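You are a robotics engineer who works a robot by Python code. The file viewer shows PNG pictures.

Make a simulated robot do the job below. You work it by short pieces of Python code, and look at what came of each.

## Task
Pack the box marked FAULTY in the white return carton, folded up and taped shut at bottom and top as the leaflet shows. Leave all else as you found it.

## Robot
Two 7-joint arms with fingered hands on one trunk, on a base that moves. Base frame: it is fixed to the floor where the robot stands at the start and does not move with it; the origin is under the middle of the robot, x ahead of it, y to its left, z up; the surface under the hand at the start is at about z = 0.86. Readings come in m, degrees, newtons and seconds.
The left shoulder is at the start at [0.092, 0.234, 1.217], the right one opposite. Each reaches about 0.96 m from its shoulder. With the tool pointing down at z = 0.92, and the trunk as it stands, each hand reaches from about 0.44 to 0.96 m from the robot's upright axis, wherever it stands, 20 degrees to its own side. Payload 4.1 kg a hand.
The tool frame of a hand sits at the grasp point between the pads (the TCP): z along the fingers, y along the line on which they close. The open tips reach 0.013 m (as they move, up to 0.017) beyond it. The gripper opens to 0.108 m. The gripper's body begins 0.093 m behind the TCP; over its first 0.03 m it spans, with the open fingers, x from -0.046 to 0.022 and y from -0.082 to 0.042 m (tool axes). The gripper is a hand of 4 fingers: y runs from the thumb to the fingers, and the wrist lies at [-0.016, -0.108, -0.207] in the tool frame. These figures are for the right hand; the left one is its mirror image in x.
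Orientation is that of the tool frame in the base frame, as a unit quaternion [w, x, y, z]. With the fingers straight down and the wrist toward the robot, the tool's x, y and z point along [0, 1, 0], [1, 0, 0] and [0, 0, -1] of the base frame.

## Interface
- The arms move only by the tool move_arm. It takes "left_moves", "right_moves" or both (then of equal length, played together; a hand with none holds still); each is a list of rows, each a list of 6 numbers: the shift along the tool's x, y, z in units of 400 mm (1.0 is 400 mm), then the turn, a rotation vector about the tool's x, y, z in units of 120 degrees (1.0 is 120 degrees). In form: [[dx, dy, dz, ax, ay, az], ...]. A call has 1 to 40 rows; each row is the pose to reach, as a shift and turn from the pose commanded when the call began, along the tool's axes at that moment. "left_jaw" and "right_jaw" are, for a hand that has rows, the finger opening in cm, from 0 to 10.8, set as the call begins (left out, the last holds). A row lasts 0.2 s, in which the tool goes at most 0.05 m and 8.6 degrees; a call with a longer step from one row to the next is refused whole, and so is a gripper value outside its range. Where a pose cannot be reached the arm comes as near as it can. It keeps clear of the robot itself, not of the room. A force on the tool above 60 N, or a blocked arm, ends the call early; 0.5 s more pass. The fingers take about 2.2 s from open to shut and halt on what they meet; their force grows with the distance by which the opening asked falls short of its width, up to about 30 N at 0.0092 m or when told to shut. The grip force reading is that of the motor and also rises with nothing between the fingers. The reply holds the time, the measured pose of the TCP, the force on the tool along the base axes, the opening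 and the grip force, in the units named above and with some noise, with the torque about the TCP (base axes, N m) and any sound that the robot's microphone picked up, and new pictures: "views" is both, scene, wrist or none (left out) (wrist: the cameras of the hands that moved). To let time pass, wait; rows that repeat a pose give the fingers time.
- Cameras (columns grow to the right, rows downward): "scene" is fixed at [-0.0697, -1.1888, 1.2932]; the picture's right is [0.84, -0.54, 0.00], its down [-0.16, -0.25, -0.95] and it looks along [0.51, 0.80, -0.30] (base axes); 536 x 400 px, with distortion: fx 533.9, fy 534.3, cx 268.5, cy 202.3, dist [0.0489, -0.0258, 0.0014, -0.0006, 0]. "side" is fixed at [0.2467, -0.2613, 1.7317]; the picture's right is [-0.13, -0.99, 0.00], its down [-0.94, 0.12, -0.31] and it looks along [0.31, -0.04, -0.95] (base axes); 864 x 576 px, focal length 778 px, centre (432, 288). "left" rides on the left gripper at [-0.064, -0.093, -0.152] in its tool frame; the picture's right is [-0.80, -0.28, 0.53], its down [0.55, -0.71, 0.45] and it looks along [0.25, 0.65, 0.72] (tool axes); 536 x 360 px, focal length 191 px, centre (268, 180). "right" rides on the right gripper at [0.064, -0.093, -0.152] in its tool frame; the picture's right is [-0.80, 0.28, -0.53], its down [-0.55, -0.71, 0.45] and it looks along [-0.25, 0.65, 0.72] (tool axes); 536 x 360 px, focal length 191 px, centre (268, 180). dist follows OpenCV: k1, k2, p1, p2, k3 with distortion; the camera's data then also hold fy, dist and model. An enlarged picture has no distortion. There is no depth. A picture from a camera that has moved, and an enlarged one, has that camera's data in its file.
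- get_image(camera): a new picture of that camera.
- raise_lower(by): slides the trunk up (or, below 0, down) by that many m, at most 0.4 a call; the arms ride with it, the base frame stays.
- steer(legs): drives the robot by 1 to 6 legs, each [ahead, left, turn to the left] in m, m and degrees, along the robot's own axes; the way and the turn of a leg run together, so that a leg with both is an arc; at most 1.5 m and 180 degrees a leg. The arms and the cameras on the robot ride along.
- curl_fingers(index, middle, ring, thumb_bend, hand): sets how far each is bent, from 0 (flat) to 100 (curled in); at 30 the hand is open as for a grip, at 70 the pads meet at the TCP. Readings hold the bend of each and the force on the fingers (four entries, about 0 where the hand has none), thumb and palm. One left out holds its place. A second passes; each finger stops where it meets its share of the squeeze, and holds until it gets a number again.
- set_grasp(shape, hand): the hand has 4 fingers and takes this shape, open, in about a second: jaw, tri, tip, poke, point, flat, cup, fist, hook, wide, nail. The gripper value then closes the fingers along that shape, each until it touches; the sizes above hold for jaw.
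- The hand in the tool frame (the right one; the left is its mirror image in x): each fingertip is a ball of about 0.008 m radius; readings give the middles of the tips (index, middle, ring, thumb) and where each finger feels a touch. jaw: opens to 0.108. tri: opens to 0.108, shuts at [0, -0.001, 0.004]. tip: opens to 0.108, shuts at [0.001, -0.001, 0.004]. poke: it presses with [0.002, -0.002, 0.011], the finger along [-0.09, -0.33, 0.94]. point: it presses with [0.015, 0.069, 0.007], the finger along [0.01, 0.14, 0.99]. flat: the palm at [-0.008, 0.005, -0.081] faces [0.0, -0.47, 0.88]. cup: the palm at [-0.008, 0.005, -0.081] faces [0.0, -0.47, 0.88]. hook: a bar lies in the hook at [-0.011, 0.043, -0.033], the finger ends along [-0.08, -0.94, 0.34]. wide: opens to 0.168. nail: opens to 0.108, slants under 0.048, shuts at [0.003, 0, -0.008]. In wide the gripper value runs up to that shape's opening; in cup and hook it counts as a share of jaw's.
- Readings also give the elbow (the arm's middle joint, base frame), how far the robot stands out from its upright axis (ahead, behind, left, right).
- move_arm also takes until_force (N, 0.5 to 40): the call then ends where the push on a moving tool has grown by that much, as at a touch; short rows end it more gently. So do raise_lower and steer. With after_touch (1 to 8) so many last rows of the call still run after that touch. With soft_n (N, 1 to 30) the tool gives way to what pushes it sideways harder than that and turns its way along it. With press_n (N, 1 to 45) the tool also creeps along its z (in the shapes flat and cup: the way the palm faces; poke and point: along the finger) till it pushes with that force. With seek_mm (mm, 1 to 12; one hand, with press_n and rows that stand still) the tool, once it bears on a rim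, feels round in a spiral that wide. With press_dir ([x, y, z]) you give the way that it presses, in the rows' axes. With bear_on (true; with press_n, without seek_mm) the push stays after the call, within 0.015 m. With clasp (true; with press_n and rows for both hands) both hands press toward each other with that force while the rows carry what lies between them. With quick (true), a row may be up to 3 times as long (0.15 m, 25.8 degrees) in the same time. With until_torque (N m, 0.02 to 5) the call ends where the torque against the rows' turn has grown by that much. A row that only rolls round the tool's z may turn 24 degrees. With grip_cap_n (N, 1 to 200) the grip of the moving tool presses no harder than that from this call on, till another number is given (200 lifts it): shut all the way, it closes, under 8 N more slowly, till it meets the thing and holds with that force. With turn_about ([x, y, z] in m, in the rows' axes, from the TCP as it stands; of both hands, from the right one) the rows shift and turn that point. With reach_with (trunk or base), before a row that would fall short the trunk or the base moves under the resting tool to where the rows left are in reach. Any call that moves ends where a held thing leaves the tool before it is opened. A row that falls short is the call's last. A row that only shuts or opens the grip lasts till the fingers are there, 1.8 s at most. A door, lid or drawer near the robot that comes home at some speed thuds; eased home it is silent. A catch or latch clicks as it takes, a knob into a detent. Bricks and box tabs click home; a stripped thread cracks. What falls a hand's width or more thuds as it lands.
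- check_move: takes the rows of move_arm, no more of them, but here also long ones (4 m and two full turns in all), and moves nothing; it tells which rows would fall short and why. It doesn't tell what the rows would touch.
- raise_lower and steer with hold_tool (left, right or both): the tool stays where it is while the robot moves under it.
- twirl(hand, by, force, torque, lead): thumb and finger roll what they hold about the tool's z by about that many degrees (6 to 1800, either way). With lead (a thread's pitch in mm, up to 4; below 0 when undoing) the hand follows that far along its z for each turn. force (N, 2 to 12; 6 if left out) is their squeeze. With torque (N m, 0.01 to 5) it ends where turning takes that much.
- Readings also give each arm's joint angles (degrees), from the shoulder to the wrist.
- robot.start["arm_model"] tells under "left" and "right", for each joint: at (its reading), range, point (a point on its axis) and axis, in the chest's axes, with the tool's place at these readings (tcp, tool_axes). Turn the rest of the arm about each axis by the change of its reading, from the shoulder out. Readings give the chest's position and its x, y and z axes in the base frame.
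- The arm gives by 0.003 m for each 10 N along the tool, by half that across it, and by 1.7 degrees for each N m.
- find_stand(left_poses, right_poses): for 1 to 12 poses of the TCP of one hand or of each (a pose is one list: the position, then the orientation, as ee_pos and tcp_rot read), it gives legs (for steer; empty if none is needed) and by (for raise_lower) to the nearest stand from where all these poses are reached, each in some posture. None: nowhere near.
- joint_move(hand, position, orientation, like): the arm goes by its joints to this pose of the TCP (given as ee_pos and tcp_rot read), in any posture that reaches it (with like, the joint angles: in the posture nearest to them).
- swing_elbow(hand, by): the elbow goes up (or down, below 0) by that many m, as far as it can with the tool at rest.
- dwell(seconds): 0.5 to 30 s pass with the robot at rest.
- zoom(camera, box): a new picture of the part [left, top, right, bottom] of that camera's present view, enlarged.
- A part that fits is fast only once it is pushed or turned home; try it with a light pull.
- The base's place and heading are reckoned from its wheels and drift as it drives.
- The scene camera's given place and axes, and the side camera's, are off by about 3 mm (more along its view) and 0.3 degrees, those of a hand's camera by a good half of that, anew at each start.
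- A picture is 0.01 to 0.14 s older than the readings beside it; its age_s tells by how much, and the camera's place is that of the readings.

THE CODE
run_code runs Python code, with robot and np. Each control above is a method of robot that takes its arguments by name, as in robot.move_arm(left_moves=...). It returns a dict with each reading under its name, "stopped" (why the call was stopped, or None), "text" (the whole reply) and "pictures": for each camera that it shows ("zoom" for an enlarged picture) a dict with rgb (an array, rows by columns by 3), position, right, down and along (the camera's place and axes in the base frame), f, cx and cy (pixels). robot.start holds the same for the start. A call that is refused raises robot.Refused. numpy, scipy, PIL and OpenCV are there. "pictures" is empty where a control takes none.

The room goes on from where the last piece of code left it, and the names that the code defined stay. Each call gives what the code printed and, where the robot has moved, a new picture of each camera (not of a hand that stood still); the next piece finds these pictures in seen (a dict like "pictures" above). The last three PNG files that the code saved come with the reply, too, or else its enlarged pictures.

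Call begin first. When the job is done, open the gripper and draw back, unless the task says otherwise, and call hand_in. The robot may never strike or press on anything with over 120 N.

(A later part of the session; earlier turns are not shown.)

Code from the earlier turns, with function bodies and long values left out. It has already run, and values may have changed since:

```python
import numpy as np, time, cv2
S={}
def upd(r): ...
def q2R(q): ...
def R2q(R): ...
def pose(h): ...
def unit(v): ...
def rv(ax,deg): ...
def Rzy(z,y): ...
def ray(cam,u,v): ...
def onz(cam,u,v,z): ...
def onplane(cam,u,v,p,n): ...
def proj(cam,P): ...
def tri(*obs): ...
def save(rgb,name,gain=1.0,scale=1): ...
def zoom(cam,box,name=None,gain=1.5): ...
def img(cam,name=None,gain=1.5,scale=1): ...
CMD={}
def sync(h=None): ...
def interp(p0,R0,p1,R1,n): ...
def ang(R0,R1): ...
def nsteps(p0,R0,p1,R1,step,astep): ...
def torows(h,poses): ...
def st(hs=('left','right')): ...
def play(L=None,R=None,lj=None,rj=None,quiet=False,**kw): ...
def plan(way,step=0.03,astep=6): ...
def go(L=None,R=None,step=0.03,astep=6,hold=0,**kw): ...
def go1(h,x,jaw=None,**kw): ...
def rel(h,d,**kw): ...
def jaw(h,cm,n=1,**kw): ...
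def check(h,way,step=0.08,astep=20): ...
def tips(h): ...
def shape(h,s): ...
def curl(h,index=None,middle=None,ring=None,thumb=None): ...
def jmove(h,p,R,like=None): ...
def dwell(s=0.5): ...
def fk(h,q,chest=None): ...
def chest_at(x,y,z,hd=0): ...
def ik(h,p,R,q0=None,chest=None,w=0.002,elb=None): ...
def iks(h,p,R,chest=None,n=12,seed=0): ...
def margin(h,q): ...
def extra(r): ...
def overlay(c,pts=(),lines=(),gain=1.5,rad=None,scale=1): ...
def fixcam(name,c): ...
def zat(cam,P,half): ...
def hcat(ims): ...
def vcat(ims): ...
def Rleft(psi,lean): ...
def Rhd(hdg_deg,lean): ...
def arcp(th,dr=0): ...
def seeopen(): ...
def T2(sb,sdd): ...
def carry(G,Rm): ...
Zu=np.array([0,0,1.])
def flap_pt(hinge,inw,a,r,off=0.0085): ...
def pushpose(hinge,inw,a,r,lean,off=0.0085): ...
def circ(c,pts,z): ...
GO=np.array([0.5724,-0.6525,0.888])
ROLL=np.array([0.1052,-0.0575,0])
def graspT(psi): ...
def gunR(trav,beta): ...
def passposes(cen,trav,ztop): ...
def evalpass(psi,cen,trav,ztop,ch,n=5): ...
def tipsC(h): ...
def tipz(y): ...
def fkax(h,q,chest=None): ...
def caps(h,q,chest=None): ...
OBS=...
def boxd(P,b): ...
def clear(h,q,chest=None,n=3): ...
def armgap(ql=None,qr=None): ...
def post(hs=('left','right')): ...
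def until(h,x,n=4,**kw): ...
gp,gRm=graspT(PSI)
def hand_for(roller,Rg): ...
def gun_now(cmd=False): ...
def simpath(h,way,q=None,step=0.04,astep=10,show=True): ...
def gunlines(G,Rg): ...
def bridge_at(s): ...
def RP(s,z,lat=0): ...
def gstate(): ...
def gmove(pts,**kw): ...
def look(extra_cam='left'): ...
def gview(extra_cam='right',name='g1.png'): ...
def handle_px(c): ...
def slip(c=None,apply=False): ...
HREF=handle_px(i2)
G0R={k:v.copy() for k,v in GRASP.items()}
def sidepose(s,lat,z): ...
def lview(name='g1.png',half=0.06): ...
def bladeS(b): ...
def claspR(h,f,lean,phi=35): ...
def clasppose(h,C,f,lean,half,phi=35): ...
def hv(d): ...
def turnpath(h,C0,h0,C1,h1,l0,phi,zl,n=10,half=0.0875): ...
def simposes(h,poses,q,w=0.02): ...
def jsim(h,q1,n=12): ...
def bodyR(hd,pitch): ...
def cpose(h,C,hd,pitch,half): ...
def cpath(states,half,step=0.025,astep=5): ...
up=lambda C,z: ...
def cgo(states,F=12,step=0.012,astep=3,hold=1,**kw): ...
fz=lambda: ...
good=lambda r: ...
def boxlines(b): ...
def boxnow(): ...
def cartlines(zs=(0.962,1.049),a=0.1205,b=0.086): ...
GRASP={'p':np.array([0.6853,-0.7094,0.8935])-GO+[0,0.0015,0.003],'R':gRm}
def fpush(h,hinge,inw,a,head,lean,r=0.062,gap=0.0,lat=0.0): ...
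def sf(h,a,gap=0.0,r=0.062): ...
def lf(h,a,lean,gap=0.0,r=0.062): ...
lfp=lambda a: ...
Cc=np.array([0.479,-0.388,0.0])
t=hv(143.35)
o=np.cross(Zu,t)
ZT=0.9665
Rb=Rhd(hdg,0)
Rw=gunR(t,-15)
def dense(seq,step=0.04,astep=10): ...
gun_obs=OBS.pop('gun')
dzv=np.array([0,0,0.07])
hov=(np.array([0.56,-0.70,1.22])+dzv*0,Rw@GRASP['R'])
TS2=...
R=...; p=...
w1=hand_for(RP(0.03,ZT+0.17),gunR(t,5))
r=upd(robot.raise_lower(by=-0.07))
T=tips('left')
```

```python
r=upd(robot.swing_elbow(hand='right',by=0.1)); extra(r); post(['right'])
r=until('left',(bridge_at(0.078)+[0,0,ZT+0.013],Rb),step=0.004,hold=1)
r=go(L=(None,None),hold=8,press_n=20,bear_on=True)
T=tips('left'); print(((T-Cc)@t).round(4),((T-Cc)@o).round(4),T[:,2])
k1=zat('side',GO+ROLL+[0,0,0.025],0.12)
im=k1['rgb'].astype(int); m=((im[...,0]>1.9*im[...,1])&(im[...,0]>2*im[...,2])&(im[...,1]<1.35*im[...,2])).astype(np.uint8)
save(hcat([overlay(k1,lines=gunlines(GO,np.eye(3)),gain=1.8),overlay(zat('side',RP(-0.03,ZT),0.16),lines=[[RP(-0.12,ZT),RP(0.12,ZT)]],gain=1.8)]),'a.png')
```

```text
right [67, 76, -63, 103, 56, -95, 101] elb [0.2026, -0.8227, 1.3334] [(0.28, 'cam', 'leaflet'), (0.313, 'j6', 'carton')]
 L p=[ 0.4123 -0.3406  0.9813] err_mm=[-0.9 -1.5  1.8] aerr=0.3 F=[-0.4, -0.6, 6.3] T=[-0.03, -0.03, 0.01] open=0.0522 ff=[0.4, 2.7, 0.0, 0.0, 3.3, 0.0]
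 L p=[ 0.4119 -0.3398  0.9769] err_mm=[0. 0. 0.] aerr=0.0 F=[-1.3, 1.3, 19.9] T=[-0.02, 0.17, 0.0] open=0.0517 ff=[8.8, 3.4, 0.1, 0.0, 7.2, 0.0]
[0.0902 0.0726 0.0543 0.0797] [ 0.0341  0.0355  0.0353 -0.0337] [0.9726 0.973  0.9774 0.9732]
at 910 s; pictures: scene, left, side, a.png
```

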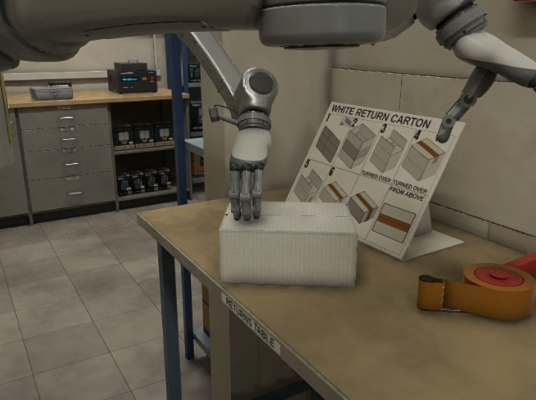

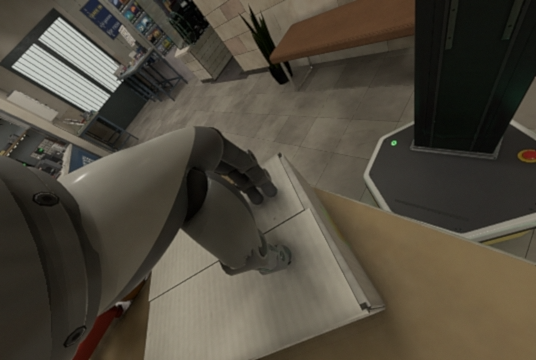

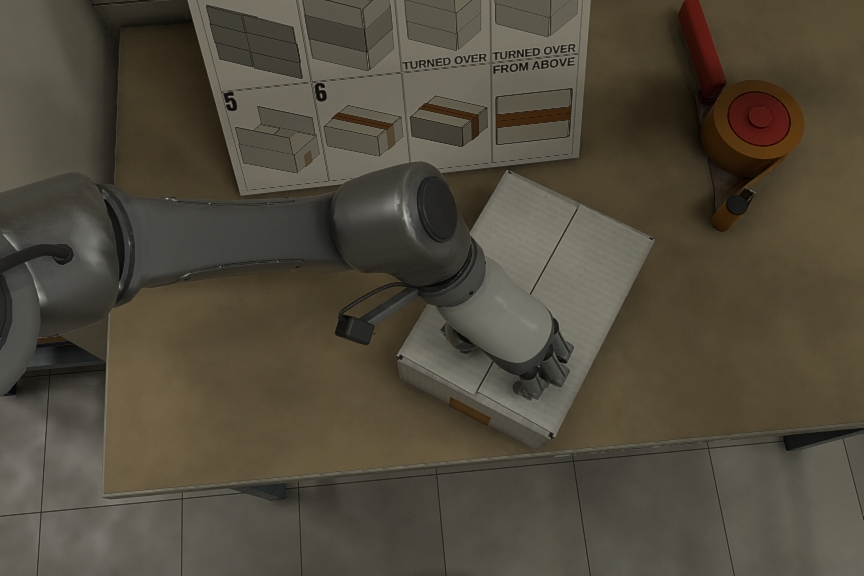

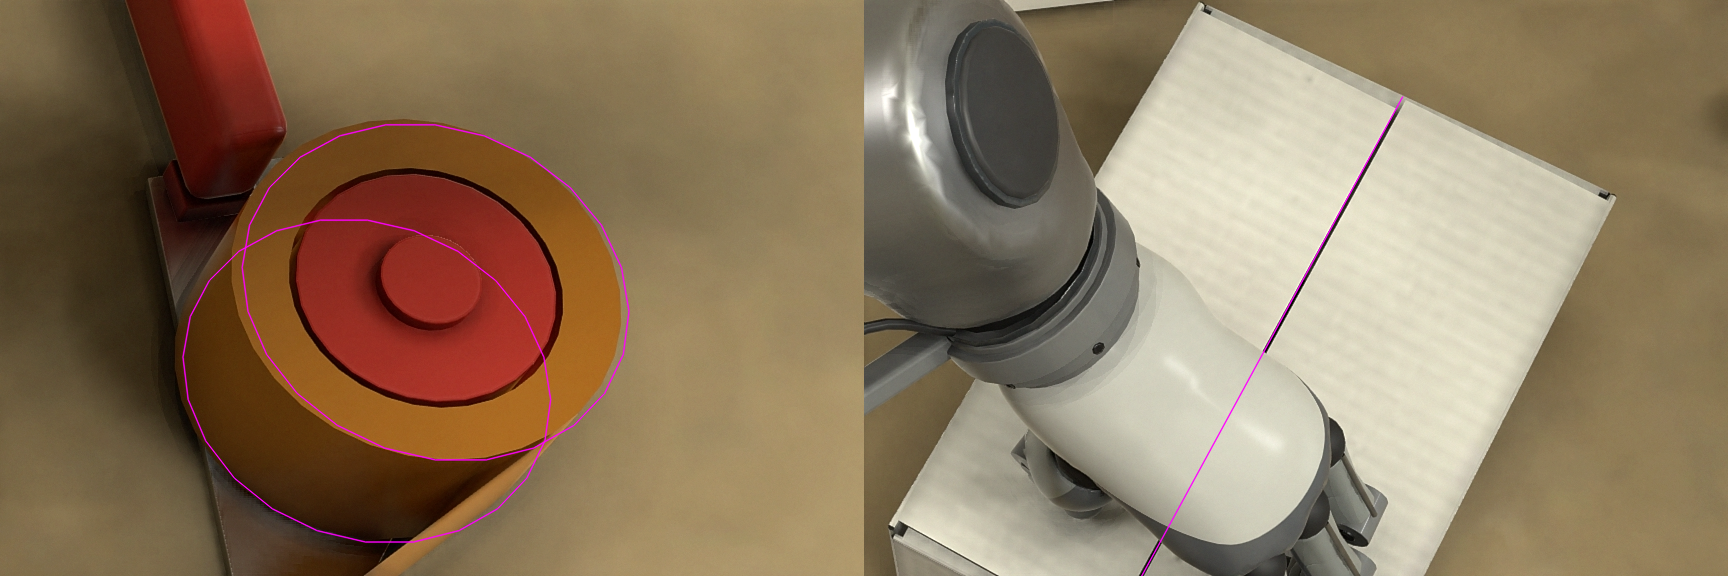

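```python
ZT=0.966
k2=zat('side',GO+[0.01,-0.01,0.025],0.06)
Pg=np.array([0.6862,-0.7075,0.893])
OBS.pop('gun')
go(R=(Pg+[0,0,0.13],gRm),quiet=True); post(['right'])
go(R=(Pg+[0,0,0.05],gRm),step=0.015,hold=1); post(['right']); st(['left'])
G1=GO+[0.0008,0.0026,0]
cr=img('right'); save(hcat([overlay(k2,lines=gunlines(G1,np.eye(3)),gain=1.8),overlay(cr,lines=gunlines(G1,np.eye(3)),pts=tips('right')-[0,0,0.05],rad=0.008,gain=1.8,scale=1.6)]),'a.png')
T=tips('right'); print(np.linalg.norm((T-(G1+ROLL))[:,:2],axis=1),T[:,2])
```

```text
right [65, 53, -69, 74, 46, -84, 99] elb [0.2931, -0.734, 1.2562] [(0.121, 'cam', 'leaflet'), (0.179, 'j6', 'carton')]
 R p=[ 0.6874 -0.7088  0.945 ] err_mm=[ 1.2 -1.3  2. ] aerr=0.3 F=[-0.9, -0.5, 0.4] T=[-0.01, -0.02, 0.0] open=0.135 ff=[0.1, 0.0, 0.1, 0.0, 0.1, 0.0]
    right [60, 48, -70, 68, 42, -77, 100] elb [0.2922, -0.7168, 1.2135] [(0.094, 'cam', 'leaflet'), (0.103, 'j6', 'carton')]
 L p=[ 0.4119 -0.3418  0.9765] err_mm=[ 0.  -2.  -0.4] aerr=0.2 F=[-2.1, -0.9, 21.0] T=[0.04, 0.09, 0.07] open=0.0499 ff=[9.1, 1.0, 0.1, 0.0, 11.0, 0.0]
[0.0826 0.0802 0.084  0.0687] [0.9483 0.9486 0.9532 0.9498]
at 914 s; pictures: scene, right, side, a.png
```

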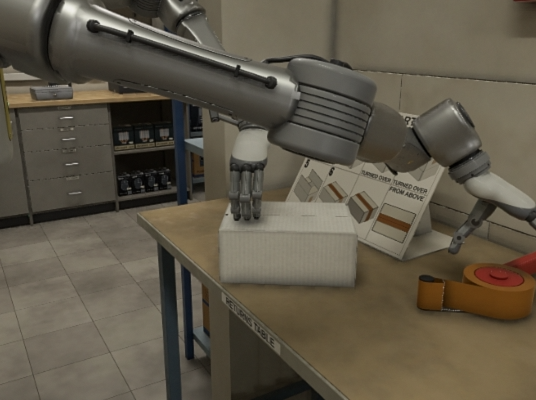

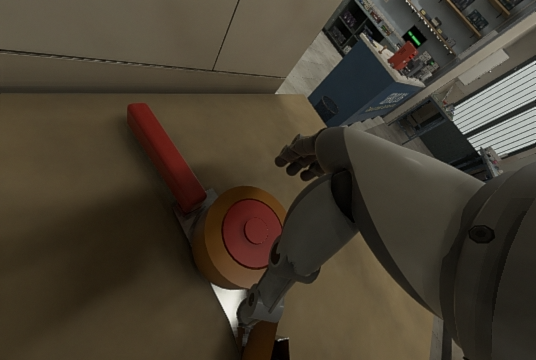

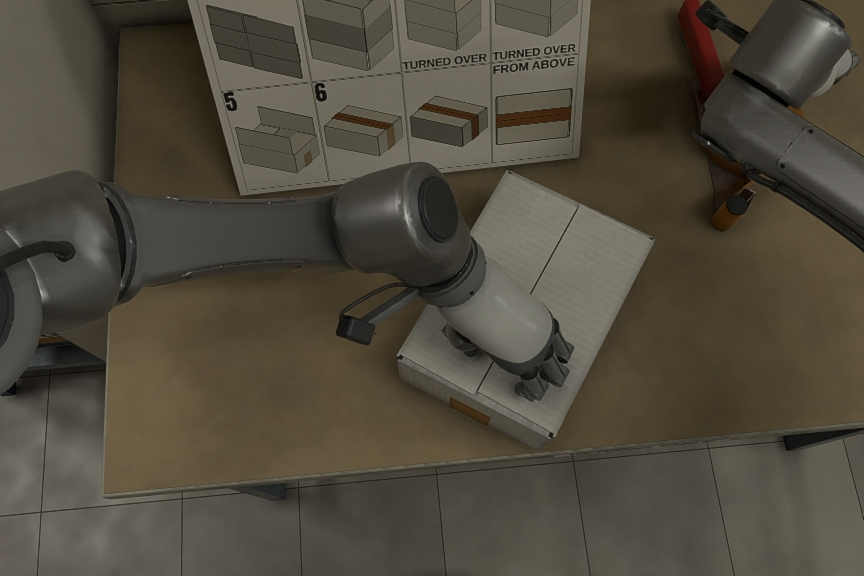

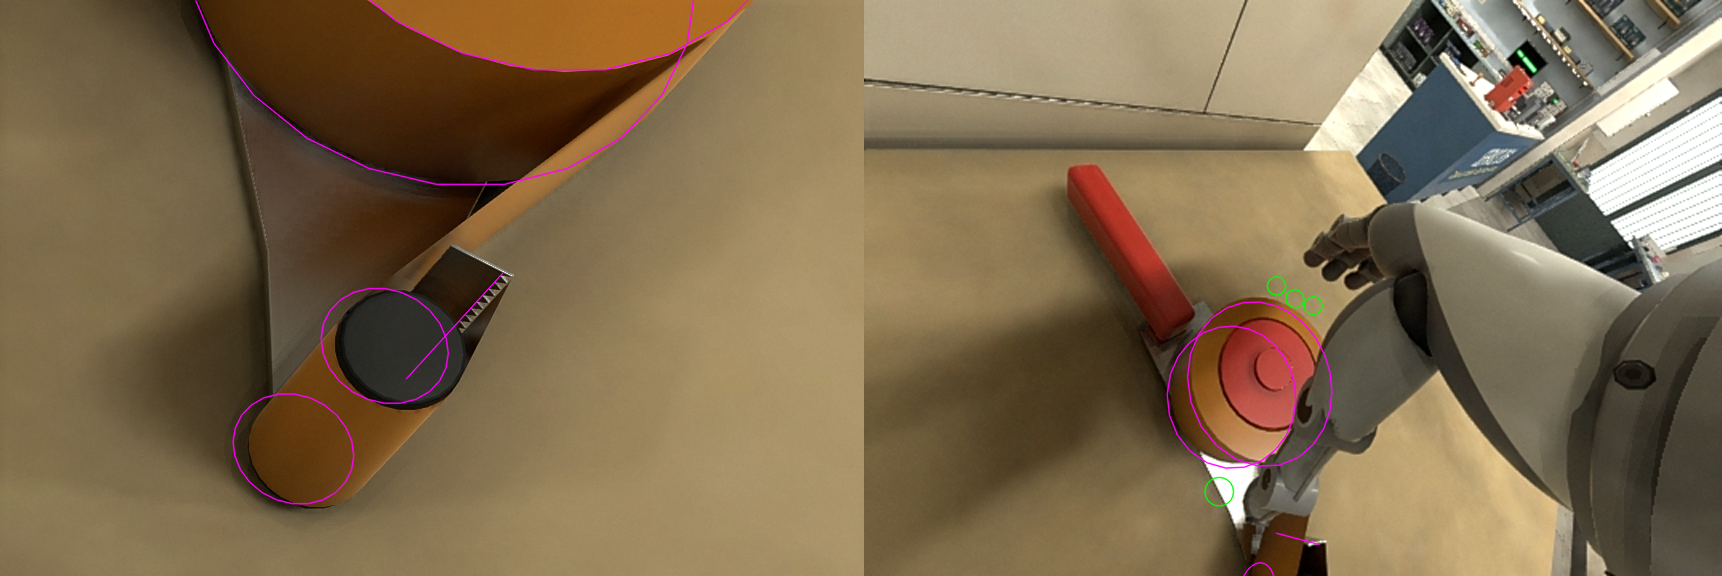

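```python
Rg1=rv([0,0,1],1.5); G1=GO+[-0.0005,-0.0004,0]; Rpk=Rg1@gRm
Pg=G1+Rg1@(np.array([0.6854,-0.710,0.893])-GO); print(Pg)
go(R=(Pg+[0,0,0.045]-Rpk[:,1]*0.003,Rpk),hold=1,quiet=True)
r=go(R=(Pg-Rpk[:,1]*0.002,Rpk),step=0.008,hold=2); post(['right'])
assert np.linalg.norm(S['right_force'])<4
go(R=(Pg,Rpk),quiet=True)
jaw('right',0,n=4,grip_cap_n=200)
print(S['right_fingertips'],S['right_grip_force'])
k2=zat('side',GO+[0.01,-0.01,0.025],0.06); 
p,R=pose('right'); PICK=(p.copy(),R.copy())
save(overlay(k2,lines=gunlines(G1,Rg1),gain=1.8),'a.png'); st(['left'])
```

```text
[ 0.6864 -0.7074  0.893 ]
 R p=[ 0.6857 -0.7064  0.8939] err_mm=[ 0.4 -0.7  0.9] aerr=0.3 F=[0.0, 0.4, -0.5] T=[-0.03, 0.0, -0.02] open=0.135 ff=[0.0, 0.1, 0.0, 0.1, 0.1, 0.1]
    right [57, 45, -72, 63, 40, -72, 101] elb [0.2895, -0.706, 1.1878] [(0.059, 'j6', 'carton'), (0.073, 'fore', 'carton')]
 R p=[ 0.6855 -0.7067  0.8967] err_mm=[-0.9  0.7  3.7] aerr=0.4 F=[-5.1, 3.5, 4.3] T=[-0.01, 0.15, -0.01] open=0.1028 ff=[21.5, 17.6, 2.2, 0.0, 51.9, 0.1]
[[0.0099, 0.0519, 0.0055], [-0.0101, 0.0524, 0.0046], [-0.027, 0.0512, 0.0001], [-0.0082, -0.0635, 0.0002]] 30.7
 L p=[ 0.4119 -0.3417  0.9766] err_mm=[ 0.  -1.9 -0.3] aerr=0.2 F=[0.2, -2.8, 19.8] T=[0.03, 0.11, -0.02] open=0.05 ff=[8.8, 0.5, 0.0, 0.0, 10.2, 0.0]
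at 920 s; pictures: scene, right, side, a.png
```

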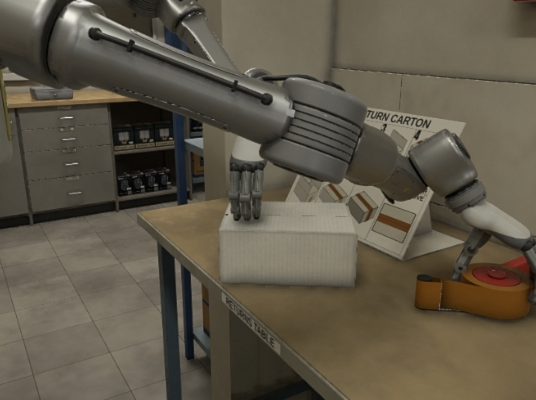

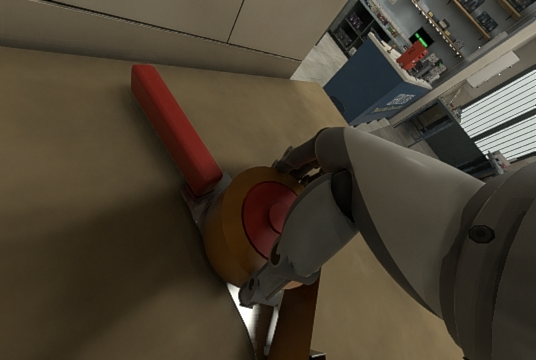

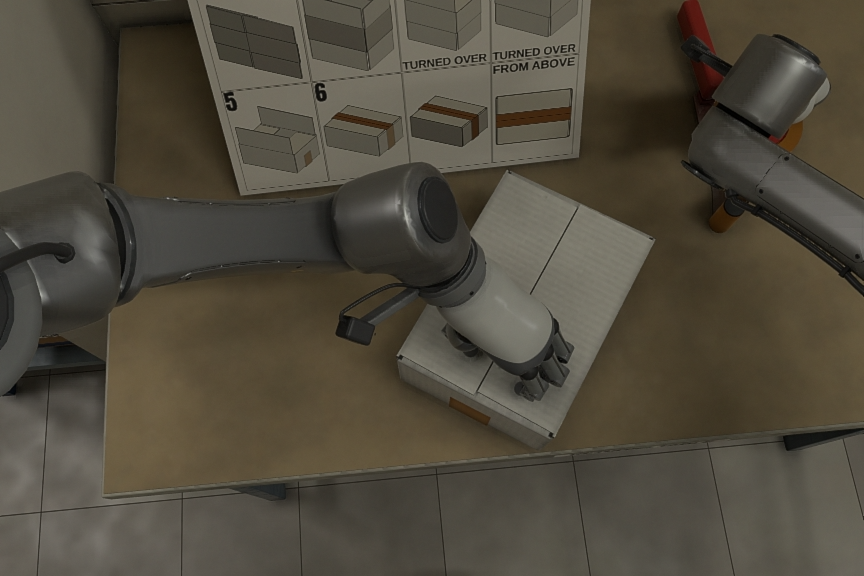

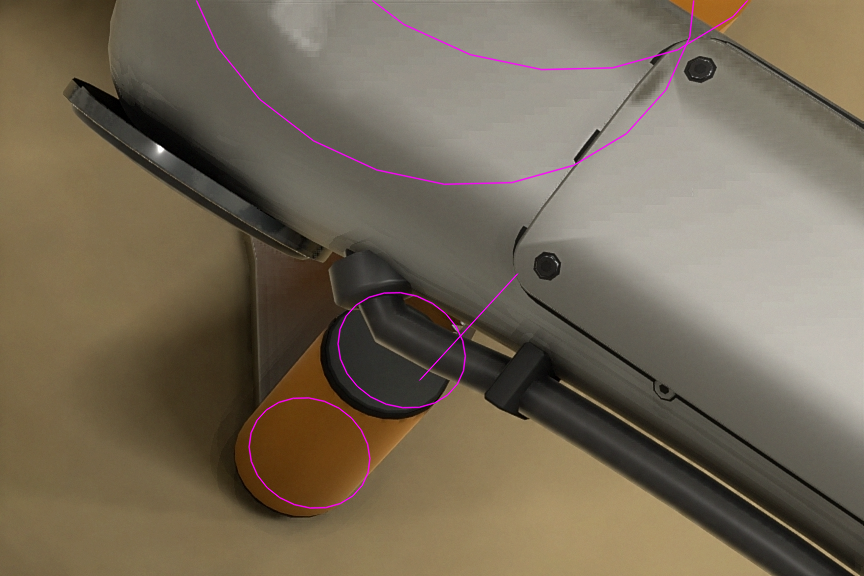

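```python
G2=G1+[-0.0022,0.0028,0]
GRASP={'p':Rg1.T@(PICK[0]-G2),'R':Rg1.T@PICK[1]}; print(GRASP['p'],G0R['p'])
G0R={k:v.copy() for k,v in GRASP.items()}; HOLD_=HREF.copy(); HREF=handle_px(seen['right']); print(HOLD_,HREF)
go(R=(Pg+[0,0,0.03],Rpk),step=0.006,hold=1); slip()
go(R=([0.60,-0.75,1.16],Rpk),quiet=True); post(['right'])
Rw=gunR(t,-15)
go(R=([0.56,-0.70,1.22],Rw@GRASP['R']),quiet=True); post(['right'])
go(R=hand_for(RP(-0.155,ZT+0.05),Rw),step=0.025,hold=1); post(['right']); slip(); gstate()
G,Rg=gun_now(); k1=zat('side',G+Zu*0.01,0.08); k2=zat('scene',G+Zu*0.01,0.1); k3=zat('left',G+Zu*0.01,0.1)
GL=gunlines(G,Rg)
save(hcat([overlay(k1,lines=GL,gain=1.8,scale=0.8),overlay(k2,lines=GL,gain=1.8,scale=1.1),overlay(k3,lines=GL,gain=1.8,scale=1.1)]),'a.png')
```

```text
[ 0.1143 -0.0596  0.0087] [ 0.1129 -0.0554  0.0085]
[141.5719  65.1038] [138.5424  63.9663]
 R p=[ 0.6858 -0.708   0.9234] err_mm=[-0.6 -0.6  0.4] aerr=0.1 F=[0.1, 0.5, -4.1] T=[-0.05, 0.01, 0.03] open=0.0935 ff=[25.1, 21.5, 4.5, 0.0, 55.4, 0.0]
   slip px [ 3.7 -7. ] ry,rz [2.3 0. ] true roller s=-0.2306 o=0.1567 dz=-0.0543 tilt=87.7 yaw=1.1
    right [69, 73, -63, 99, 56, -95, 97] elb [0.2161, -0.8129, 1.3339] [(0.275, 'cam', 'leaflet'), (0.306, 'cam', 'alarm')]
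    right [4, 58, -4, 103, -2, 3, 139] elb [0.0257, -0.8284, 1.0979] [(0.203, 'j6', 'table'), (0.209, 'fore', 'table')]
 R p=[ 0.6689 -0.5413  1.1112] err_mm=[ 0.8 -1.8  0.2] aerr=0.3 F=[-0.3, 0.2, -3.5] T=[-0.05, 0.05, 0.02] open=0.0939 ff=[25.7, 20.2, 3.9, 0.0, 52.3, 0.0]
    right [20, 31, -15, 88, -10, -1, 122] elb [0.1333, -0.685, 0.9973] [(0.053, 'j6', 'carton'), (0.065, 'fore', 'carton')]
   slip px [ 2.1 -3.1] ry,rz [1. 0.] true roller s=-0.1564 o=-0.0005 dz=0.0508 tilt=-1.0 yaw=-0.0
   roller s=-0.1564 o=0.0006 dz=0.0505 beta=-15.2 tilt=0.0 | F t=0.4 o=0.0 z=0.4 | L [-2.2, -1.6, 19.6]
at 931 s; pictures: scene, right, side, a.png
```

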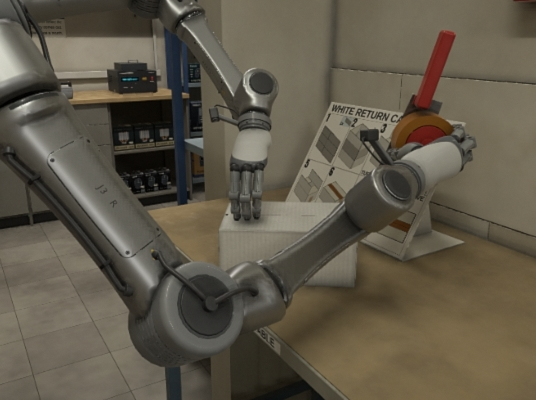

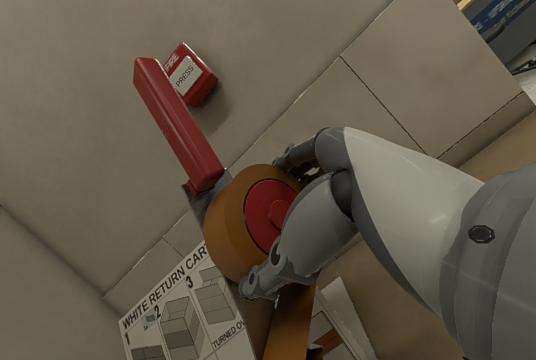

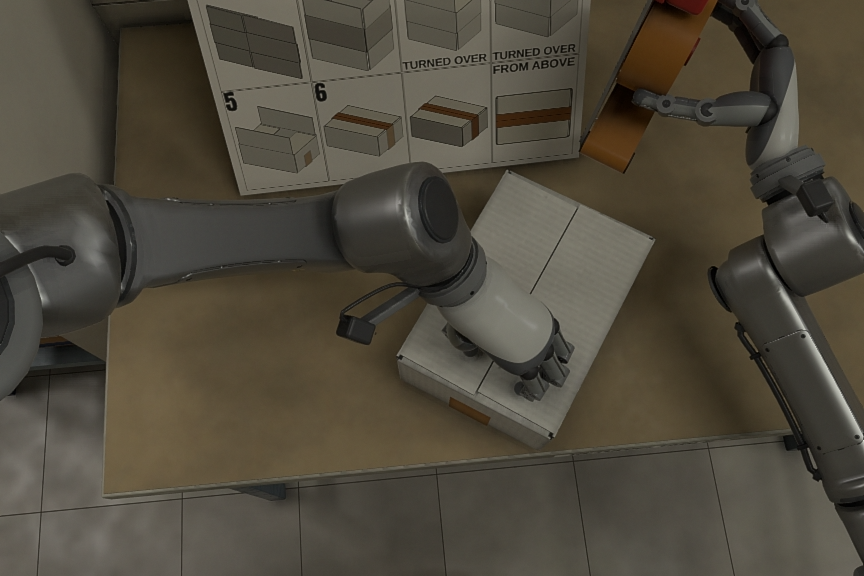

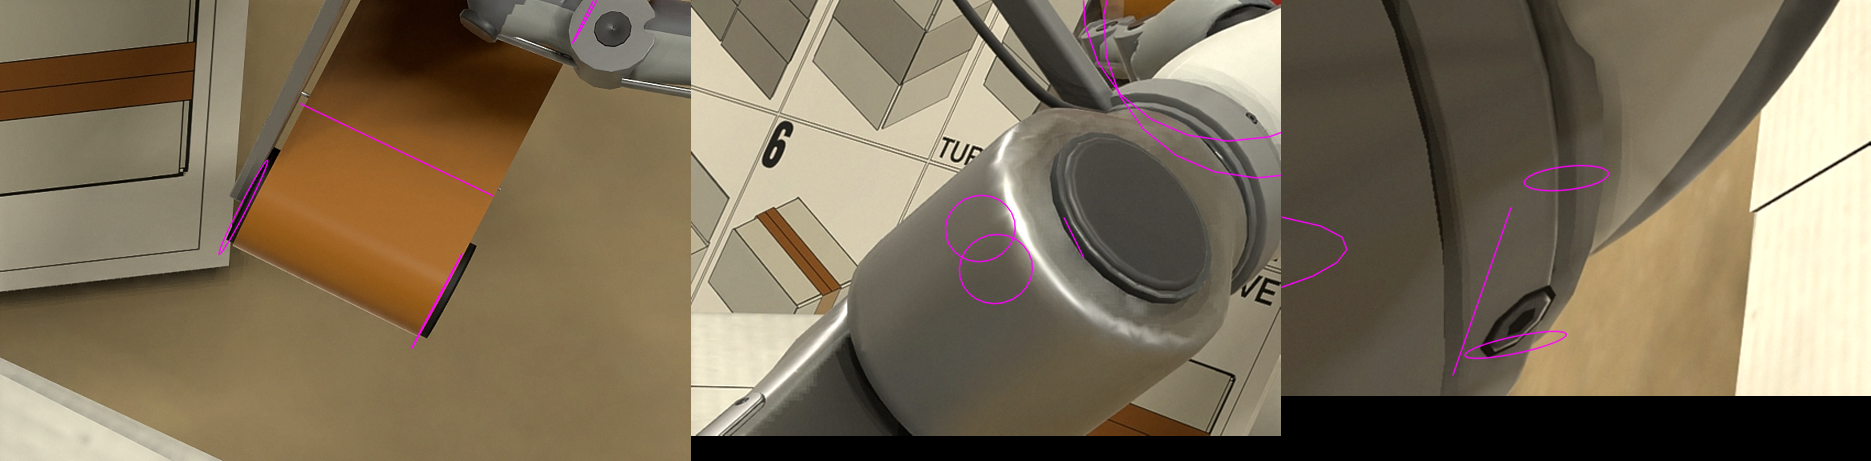

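```python
pm_,Rm_=hand_for(RP(-0.14,ZT+0.11,0.06),Rw)
q0=np.array(S['right_joint angles'])
qa,e,a,pts=ik('right',pm_,Rm_,q0,w=0.01); print(np.round(qa))
qb,e,a,pts=ik('right',pm_,Rm_,[38,63,-42,102,125,23,10],w=0.01); print(np.round(qb),e,pts[3])
def gunpts(p,R):
    Rg=R@GRASP['R'].T; G=p-Rg@GRASP['p']
    return np.array([x for L in gunlines(G,Rg) for x in L]+[G+Rg@np.array([0.293,-0.0275,z]) for z in (-0.02,0.02)]),G,Rg
for u in np.linspace(0,1,9):
    q=qa+(qb-qa)*u; p,R,_=fk('right',q); P,G,Rg=gunpts(p,R)
    print(round(u,2),p.round(3),round(ang(R,Rm_)),{k:round(float(boxd(P,b).min()),3) for k,b in OBS.items() if k in('leaflet','carton','alarm')},clear('right',q,n=1))
```

```text
[ 15.  41. -13. 102.   1.  -8. 120.]
[ 38.  75. -49. 111. 133.  30.  22.] 5.422738263767853e-06 [ 0.1371 -0.851   1.2364]
0.0 [ 0.62  -0.579  1.171] 0 {'leaflet': 0.135, 'carton': 0.097, 'alarm': 0.259} [(0.132, 'j6', 'carton')]
0.12 [ 0.616 -0.548  1.184] 9 {'leaflet': 0.132, 'carton': 0.105, 'alarm': 0.266} [(0.139, 'j6', 'carton')]
0.25 [ 0.611 -0.527  1.195] 15 {'leaflet': 0.141, 'carton': 0.113, 'alarm': 0.28} [(0.149, 'j6', 'carton')]
0.38 [ 0.606 -0.514  1.204] 19 {'leaflet': 0.15, 'carton': 0.119, 'alarm': 0.292} [(0.16, 'j6', 'carton')]
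0.5 [ 0.605 -0.511  1.209] 21 {'leaflet': 0.154, 'carton': 0.124, 'alarm': 0.293} [(0.169, 'wrist', 'carton')]
0.62 [ 0.607 -0.516  1.21 ] 20 {'leaflet': 0.152, 'carton': 0.124, 'alarm': 0.29} [(0.167, 'wrist', 'carton')]
0.75 [ 0.612 -0.529  1.204] 16 {'leaflet': 0.143, 'carton': 0.12, 'alarm': 0.286} [(0.167, 'wrist', 'carton')]
0.88 [ 0.618 -0.55   1.191] 9 {'leaflet': 0.134, 'carton': 0.111, 'alarm': 0.272} [(0.17, 'wrist', 'carton')]
1.0 [ 0.62  -0.579  1.171] 0 {'leaflet': 0.135, 'carton': 0.097, 'alarm': 0.259} [(0.177, 'wrist', 'carton')]
at 931 s; pictures: none, as the robot has not moved
```

```python
go(R=(pm_,Rm_),quiet=True)
jmove('right',pm_,Rm_,like=[30,68,-40,108,125,24,25]); post(['right'])
go(R=hand_for(RP(-0.155,ZT+0.03),Rw),step=0.025,hold=1); post(['right']); slip(); gstate()
G,Rg=gun_now(); k1=zat('side',G+Zu*0.01,0.08); k2=zat('scene',G+Zu*0.01,0.1)
GL=gunlines(G,Rg)
save(hcat([overlay(k1,lines=GL,gain=1.8,scale=1),overlay(k2,lines=GL,gain=1.8,scale=1.4)]),'a.png')
```

```text
Traceback (most recent call last):
  File "code146", line 2, in <module>
    jmove('right',pm_,Rm_,like=[30,68,-40,108,125,24,25]); post(['right'])
    ~~~~~^^^^^^^^^^^^^^^^^^^^^^^^^^^^^^^^^^^^^^^^^^^^^^^^
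Refused: it found no way there; nothing moved
at 932 s; pictures: scene, right, side
```

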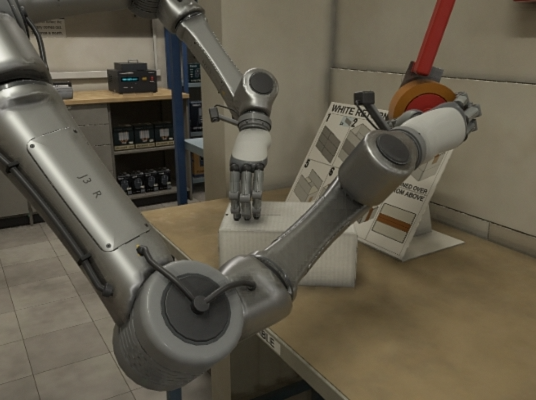

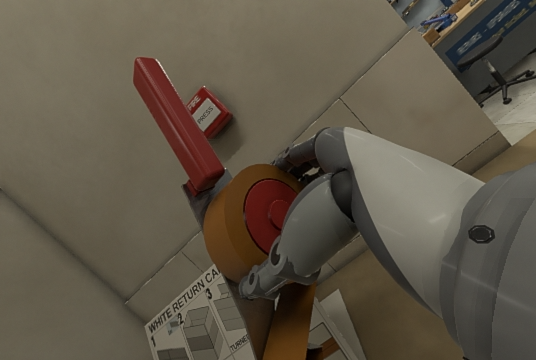

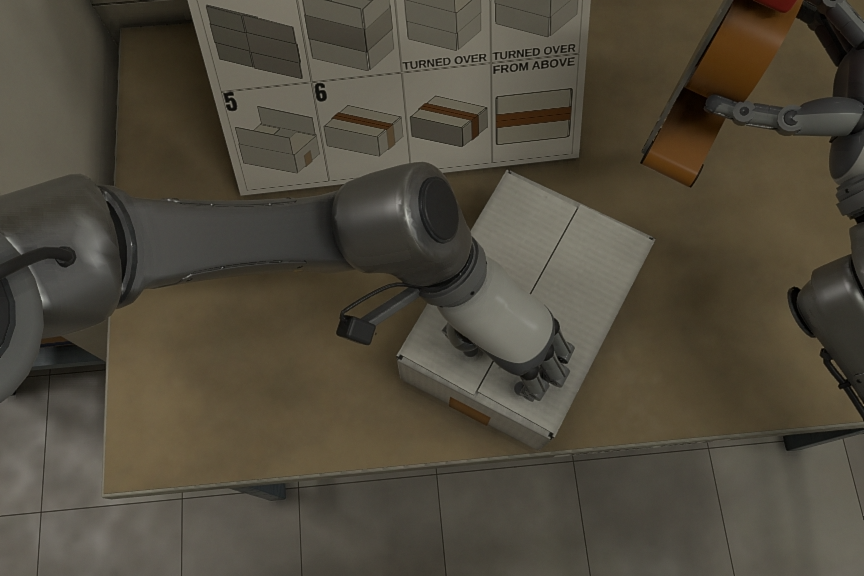

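```python
post(['right']); q0=np.array(S['right_joint angles'])
for ax,nm in ((Zu,'z'),(t,'t')):
  for d in (-20,20):
    R=rv(ax,d)@Rm_; q=q0
    for k in (0.33,0.66,1): q,e,a,pts=ik('right',pm_,rv(ax,d*k)@Rm_,q,w=0.02)
    P,G,Rg=gunpts(pm_,R); print(nm,d,np.round(q),pts[3].round(2),{k:round(float(boxd(P,b).min()),3) for k,b in OBS.items() if k in('leaflet','carton','alarm')})
```

```text
right [15, 42, -14, 102, -6, -7, 128] elb [0.0974, -0.7491, 1.028] [(0.136, 'j6', 'carton'), (0.146, 'fore', 'table')]
z -20 [ 15.  20.  -4. 107. -21. -26. 117.] [ 0.1  -0.63  0.96] {'leaflet': 0.139, 'carton': 0.097, 'alarm': 0.259}
z 20 [ 25.  58. -31.  89.  13.  20. 128.] [ 0.13 -0.81  1.12] {'leaflet': 0.132, 'carton': 0.097, 'alarm': 0.264}
t -20 [ 15.  23.  -4.  94.   1.   9. 116.] [ 0.11 -0.65  0.97] {'leaflet': 0.129, 'carton': 0.098, 'alarm': 0.308}
t 20 [ 22.  61. -27. 109.  10. -22. 121.] [ 0.11 -0.82  1.13] {'leaflet': 0.143, 'carton': 0.092, 'alarm': 0.223}
at 932 s; pictures: none, as the robot has not moved
```

```python
go(R=(pm_,rv(Zu,20)@Rm_),quiet=True); post(['right'])
r=upd(robot.swing_elbow(hand='right',by=1.22-S['right_elbow'][2])); extra(r); post(['right'])
go(R=hand_for(RP(-0.15,ZT+0.06,0.02),Rw),step=0.025,quiet=True); post(['right'])
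go(R=hand_for(RP(-0.155,ZT+0.03),Rw),step=0.025,hold=1); post(['right']); slip(); gstate()
G,Rg=gun_now(); k1=zat('side',G+Zu*0.01,0.08); k2=zat('scene',G+Zu*0.01,0.1)
GL=gunlines(G,Rg)
save(hcat([overlay(k1,lines=GL,gain=1.8,scale=1),overlay(k2,lines=GL,gain=1.8,scale=1.4)]),'a.png')
```

```text
right [23, 55, -27, 87, 0, 22, 138] elb [0.1294, -0.8007, 1.1039] [(0.154, 'j6', 'table'), (0.167, 'fore', 'table')]
    right [36, 72, -53, 99, 65, 24, 88] elb [0.1418, -0.845, 1.2141] [(0.192, 'j6', 'carton'), (0.197, 'fore', 'carton')]
    right [38, 66, -50, 105, 127, 30, 21] elb [0.1676, -0.8226, 1.1913] [(0.118, 'wrist', 'carton'), (0.165, 'fore', 'carton')]
 R p=[ 0.6666 -0.5406  1.0917] err_mm=[-1.5 -1.1  0.7] aerr=0.5 F=[0.5, 0.8, -4.1] T=[-0.01, 0.03, 0.03] open=0.0941 ff=[24.8, 19.6, 3.6, 0.1, 50.2, 0.0]
    right [37, 61, -51, 100, 122, 29, 23] elb [0.1793, -0.8043, 1.16] [(0.086, 'wrist', 'carton'), (0.13, 'fore', 'carton')]
   slip px [ 2.7 -0.9] ry,rz [0.2 0. ] true roller s=-0.1550 o=0.0018 dz=0.0302 tilt=0.1 yaw=0.1
   roller s=-0.1550 o=0.0020 dz=0.0302 beta=-14.7 tilt=0.3 | F t=0.1 o=-0.9 z=-0.2 | L [-1.7, -1.4, 19.0]
at 938 s; pictures: scene, right, side, a.png
```

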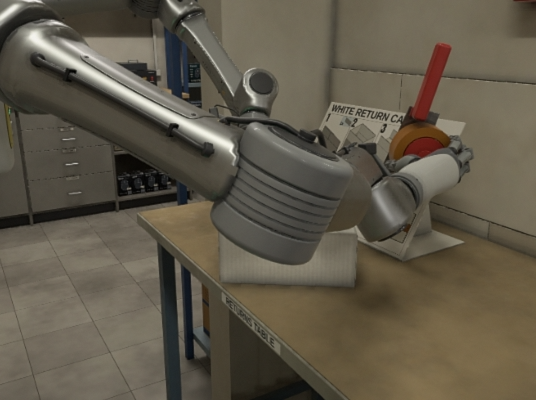

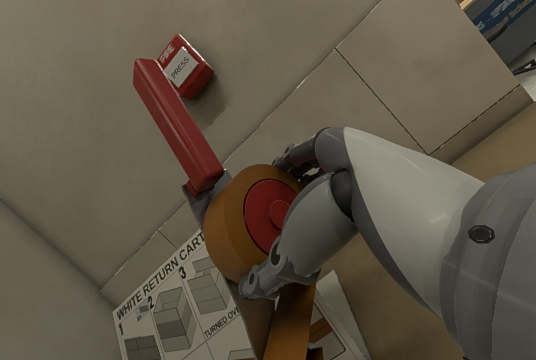

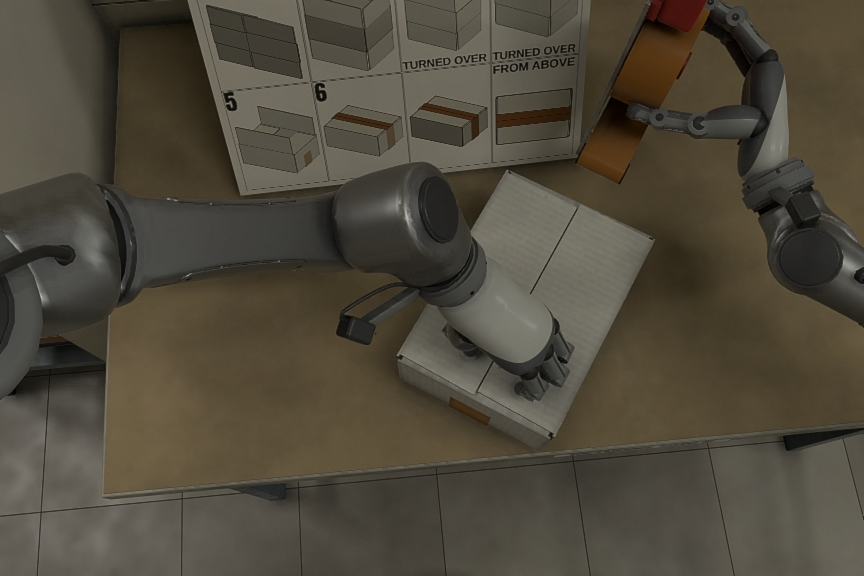

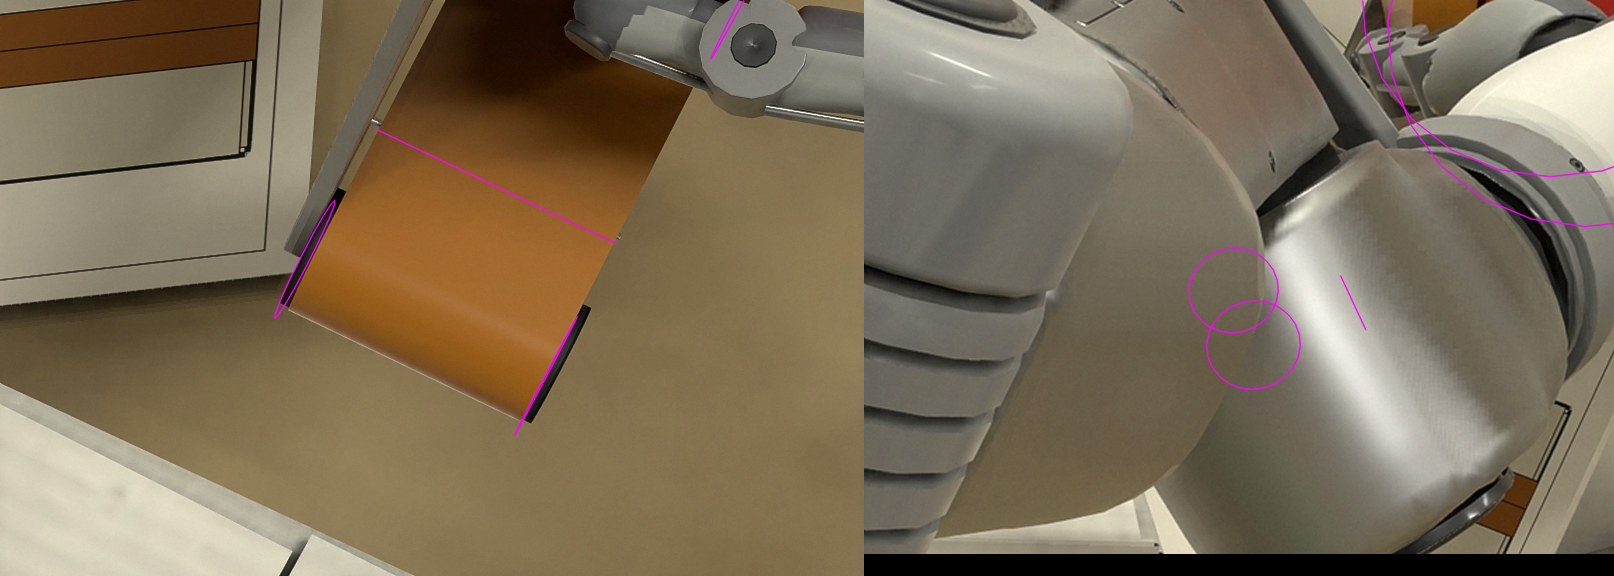

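```python
G,Rg=gun_now(); dp=Rg.T@(0.0025*t-0.001*o); GRASP['p']=GRASP['p']+dp; G0R['p']=G0R['p']+dp; HREF=handle_px(img('right')); LAT=-0.001
cs=fixcam('side',seen['side']); print('leaflet corner',onz(cs,579,157,0.861))
P,_,_=gunpts(*hand_for(RP(-0.146,ZT-0.052),Rw)); print('leaflet gap',boxd(P-o*0.005,OBS['leaflet']).min())
gmove([(-0.146,0.0,-15),(-0.146,-0.053,-15)],step=0.008); post(['right'])
gmove([(-0.134,-0.053,-15)],step=0.003,hold=2)
for s_ in (-0.132,-0.130,-0.128,-0.126):
    r=gmove([(s_,-0.053,-15)],hold=3); F=np.array(S['right_mean force'])@t; print(s_,round(F,1))
    if F<-6.5: break
SW=s_; slip()
```

```text
leaflet corner [ 0.6823 -0.4992  0.861 ]
leaflet gap 0.017324742718586743
   roller s=-0.1466 o=0.0008 dz=-0.0538 beta=-14.8 tilt=0.3 | F t=-0.2 o=-0.1 z=0.5 | L [-1.5, -1.8, 18.7]
    right [31, 52, -50, 92, 104, 30, 33] elb [0.1698, -0.779, 1.0994] [(0.048, 'wrist', 'carton'), (0.054, 'wrist', 'table')]
   roller s=-0.1366 o=0.0016 dz=-0.0545 beta=-14.2 tilt=0.3 | F t=-2.7 o=0.1 z=0.0 | L [-2.6, -0.8, 19.9]
  !! heard: rip
   roller s=-0.1354 o=0.0004 dz=-0.0548 beta=-13.8 tilt=0.2 | F t=-6.2 o=0.3 z=0.7 | L [-1.7, -0.4, 19.5]
-0.132 -5.6
   roller s=-0.1353 o=0.0004 dz=-0.0550 beta=-13.4 tilt=0.3 | F t=-7.9 o=-0.1 z=0.9 | L [-2.2, -0.7, 18.6]
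-0.13 -8.1
   slip px [ 3.  -2.4] ry,rz [0.8 0. ] true roller s=-0.1353 o=-0.0004 dz=-0.0548 tilt=-0.5 yaw=0.0
at 945 s; pictures: scene, right, side
```

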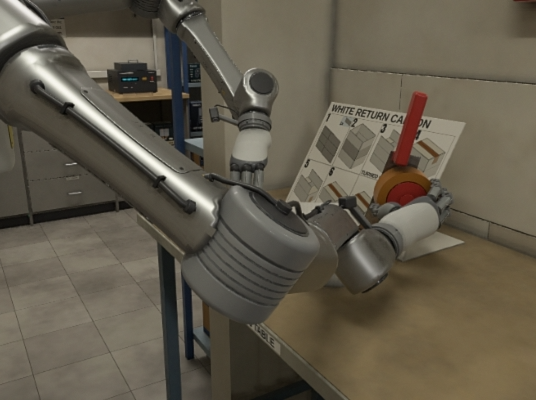

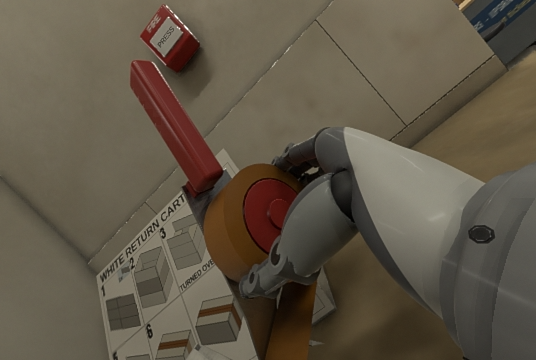

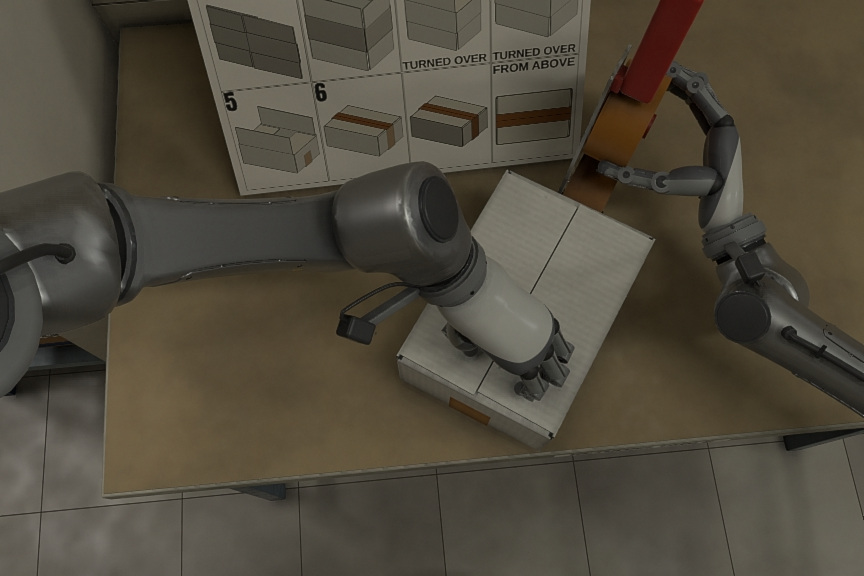

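```python
for pt in [(-0.130,-0.038,-15),(-0.130,-0.022,-15),(-0.130,-0.008,-15),(-0.129,-0.002,-13),(-0.125,0.002,-11),(-0.119,0.003,-9),(-0.108,0.004,-5)]:
    r=gmove([pt],step=0.003,hold=1)
    if r['stopped'] or np.linalg.norm(S['right_force'])>22: break
slip(); post(['right'])
k1=zat('side',RP(-0.11,ZT),0.08); G,Rg=gun_now(); save(overlay(k1,lines=gunlines(G,Rg)[:1],gain=1.8),'a.png')
```

```text
!! heard: rip
   roller s=-0.1356 o=0.0009 dz=-0.0401 beta=-13.4 tilt=-0.1 | F t=-7.7 o=-0.2 z=-1.8 | L [-2.7, 0.2, 20.1]
  !! heard: rip
   roller s=-0.1351 o=-0.0003 dz=-0.0247 beta=-13.5 tilt=-0.1 | F t=-7.1 o=-0.5 z=-0.8 | L [-2.5, -0.2, 19.4]
   roller s=-0.1355 o=-0.0015 dz=-0.0094 beta=-13.8 tilt=-0.2 | F t=-7.3 o=-0.6 z=-1.2 | L [-2.4, -0.5, 20.2]
  !! heard: rip
   roller s=-0.1301 o=-0.0000 dz=-0.0013 beta=-12.7 tilt=-0.1 | F t=-3.6 o=-0.0 z=3.2 | L [-1.3, -0.6, 18.4]
   roller s=-0.1274 o=-0.0012 dz=0.0036 beta=-10.6 tilt=-0.2 | F t=-4.9 o=0.7 z=4.2 | L [-1.5, -0.6, 19.5]
   roller s=-0.1184 o=0.0007 dz=0.0058 beta=-9.7 tilt=0.1 | F t=-2.1 o=0.5 z=6.0 | L [-0.5, -1.9, 21.0]
   roller s=-0.1070 o=0.0011 dz=0.0054 beta=-5.6 tilt=0.2 | F t=0.2 o=0.2 z=4.4 | L [-1.8, -1.2, 20.2]
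   slip px [ 4.5 -2.7] ry,rz [0.8 0. ] true roller s=-0.1069 o=0.0002 dz=0.0056 tilt=-0.6 yaw=-0.5
    right [31, 59, -50, 108, 114, 36, 15] elb [0.1547, -0.8067, 1.1332] [(0.064, 'wrist', 'carton'), (0.11, 'wrist', 'table')]
at 956 s; pictures: scene, right, side, a.png
```

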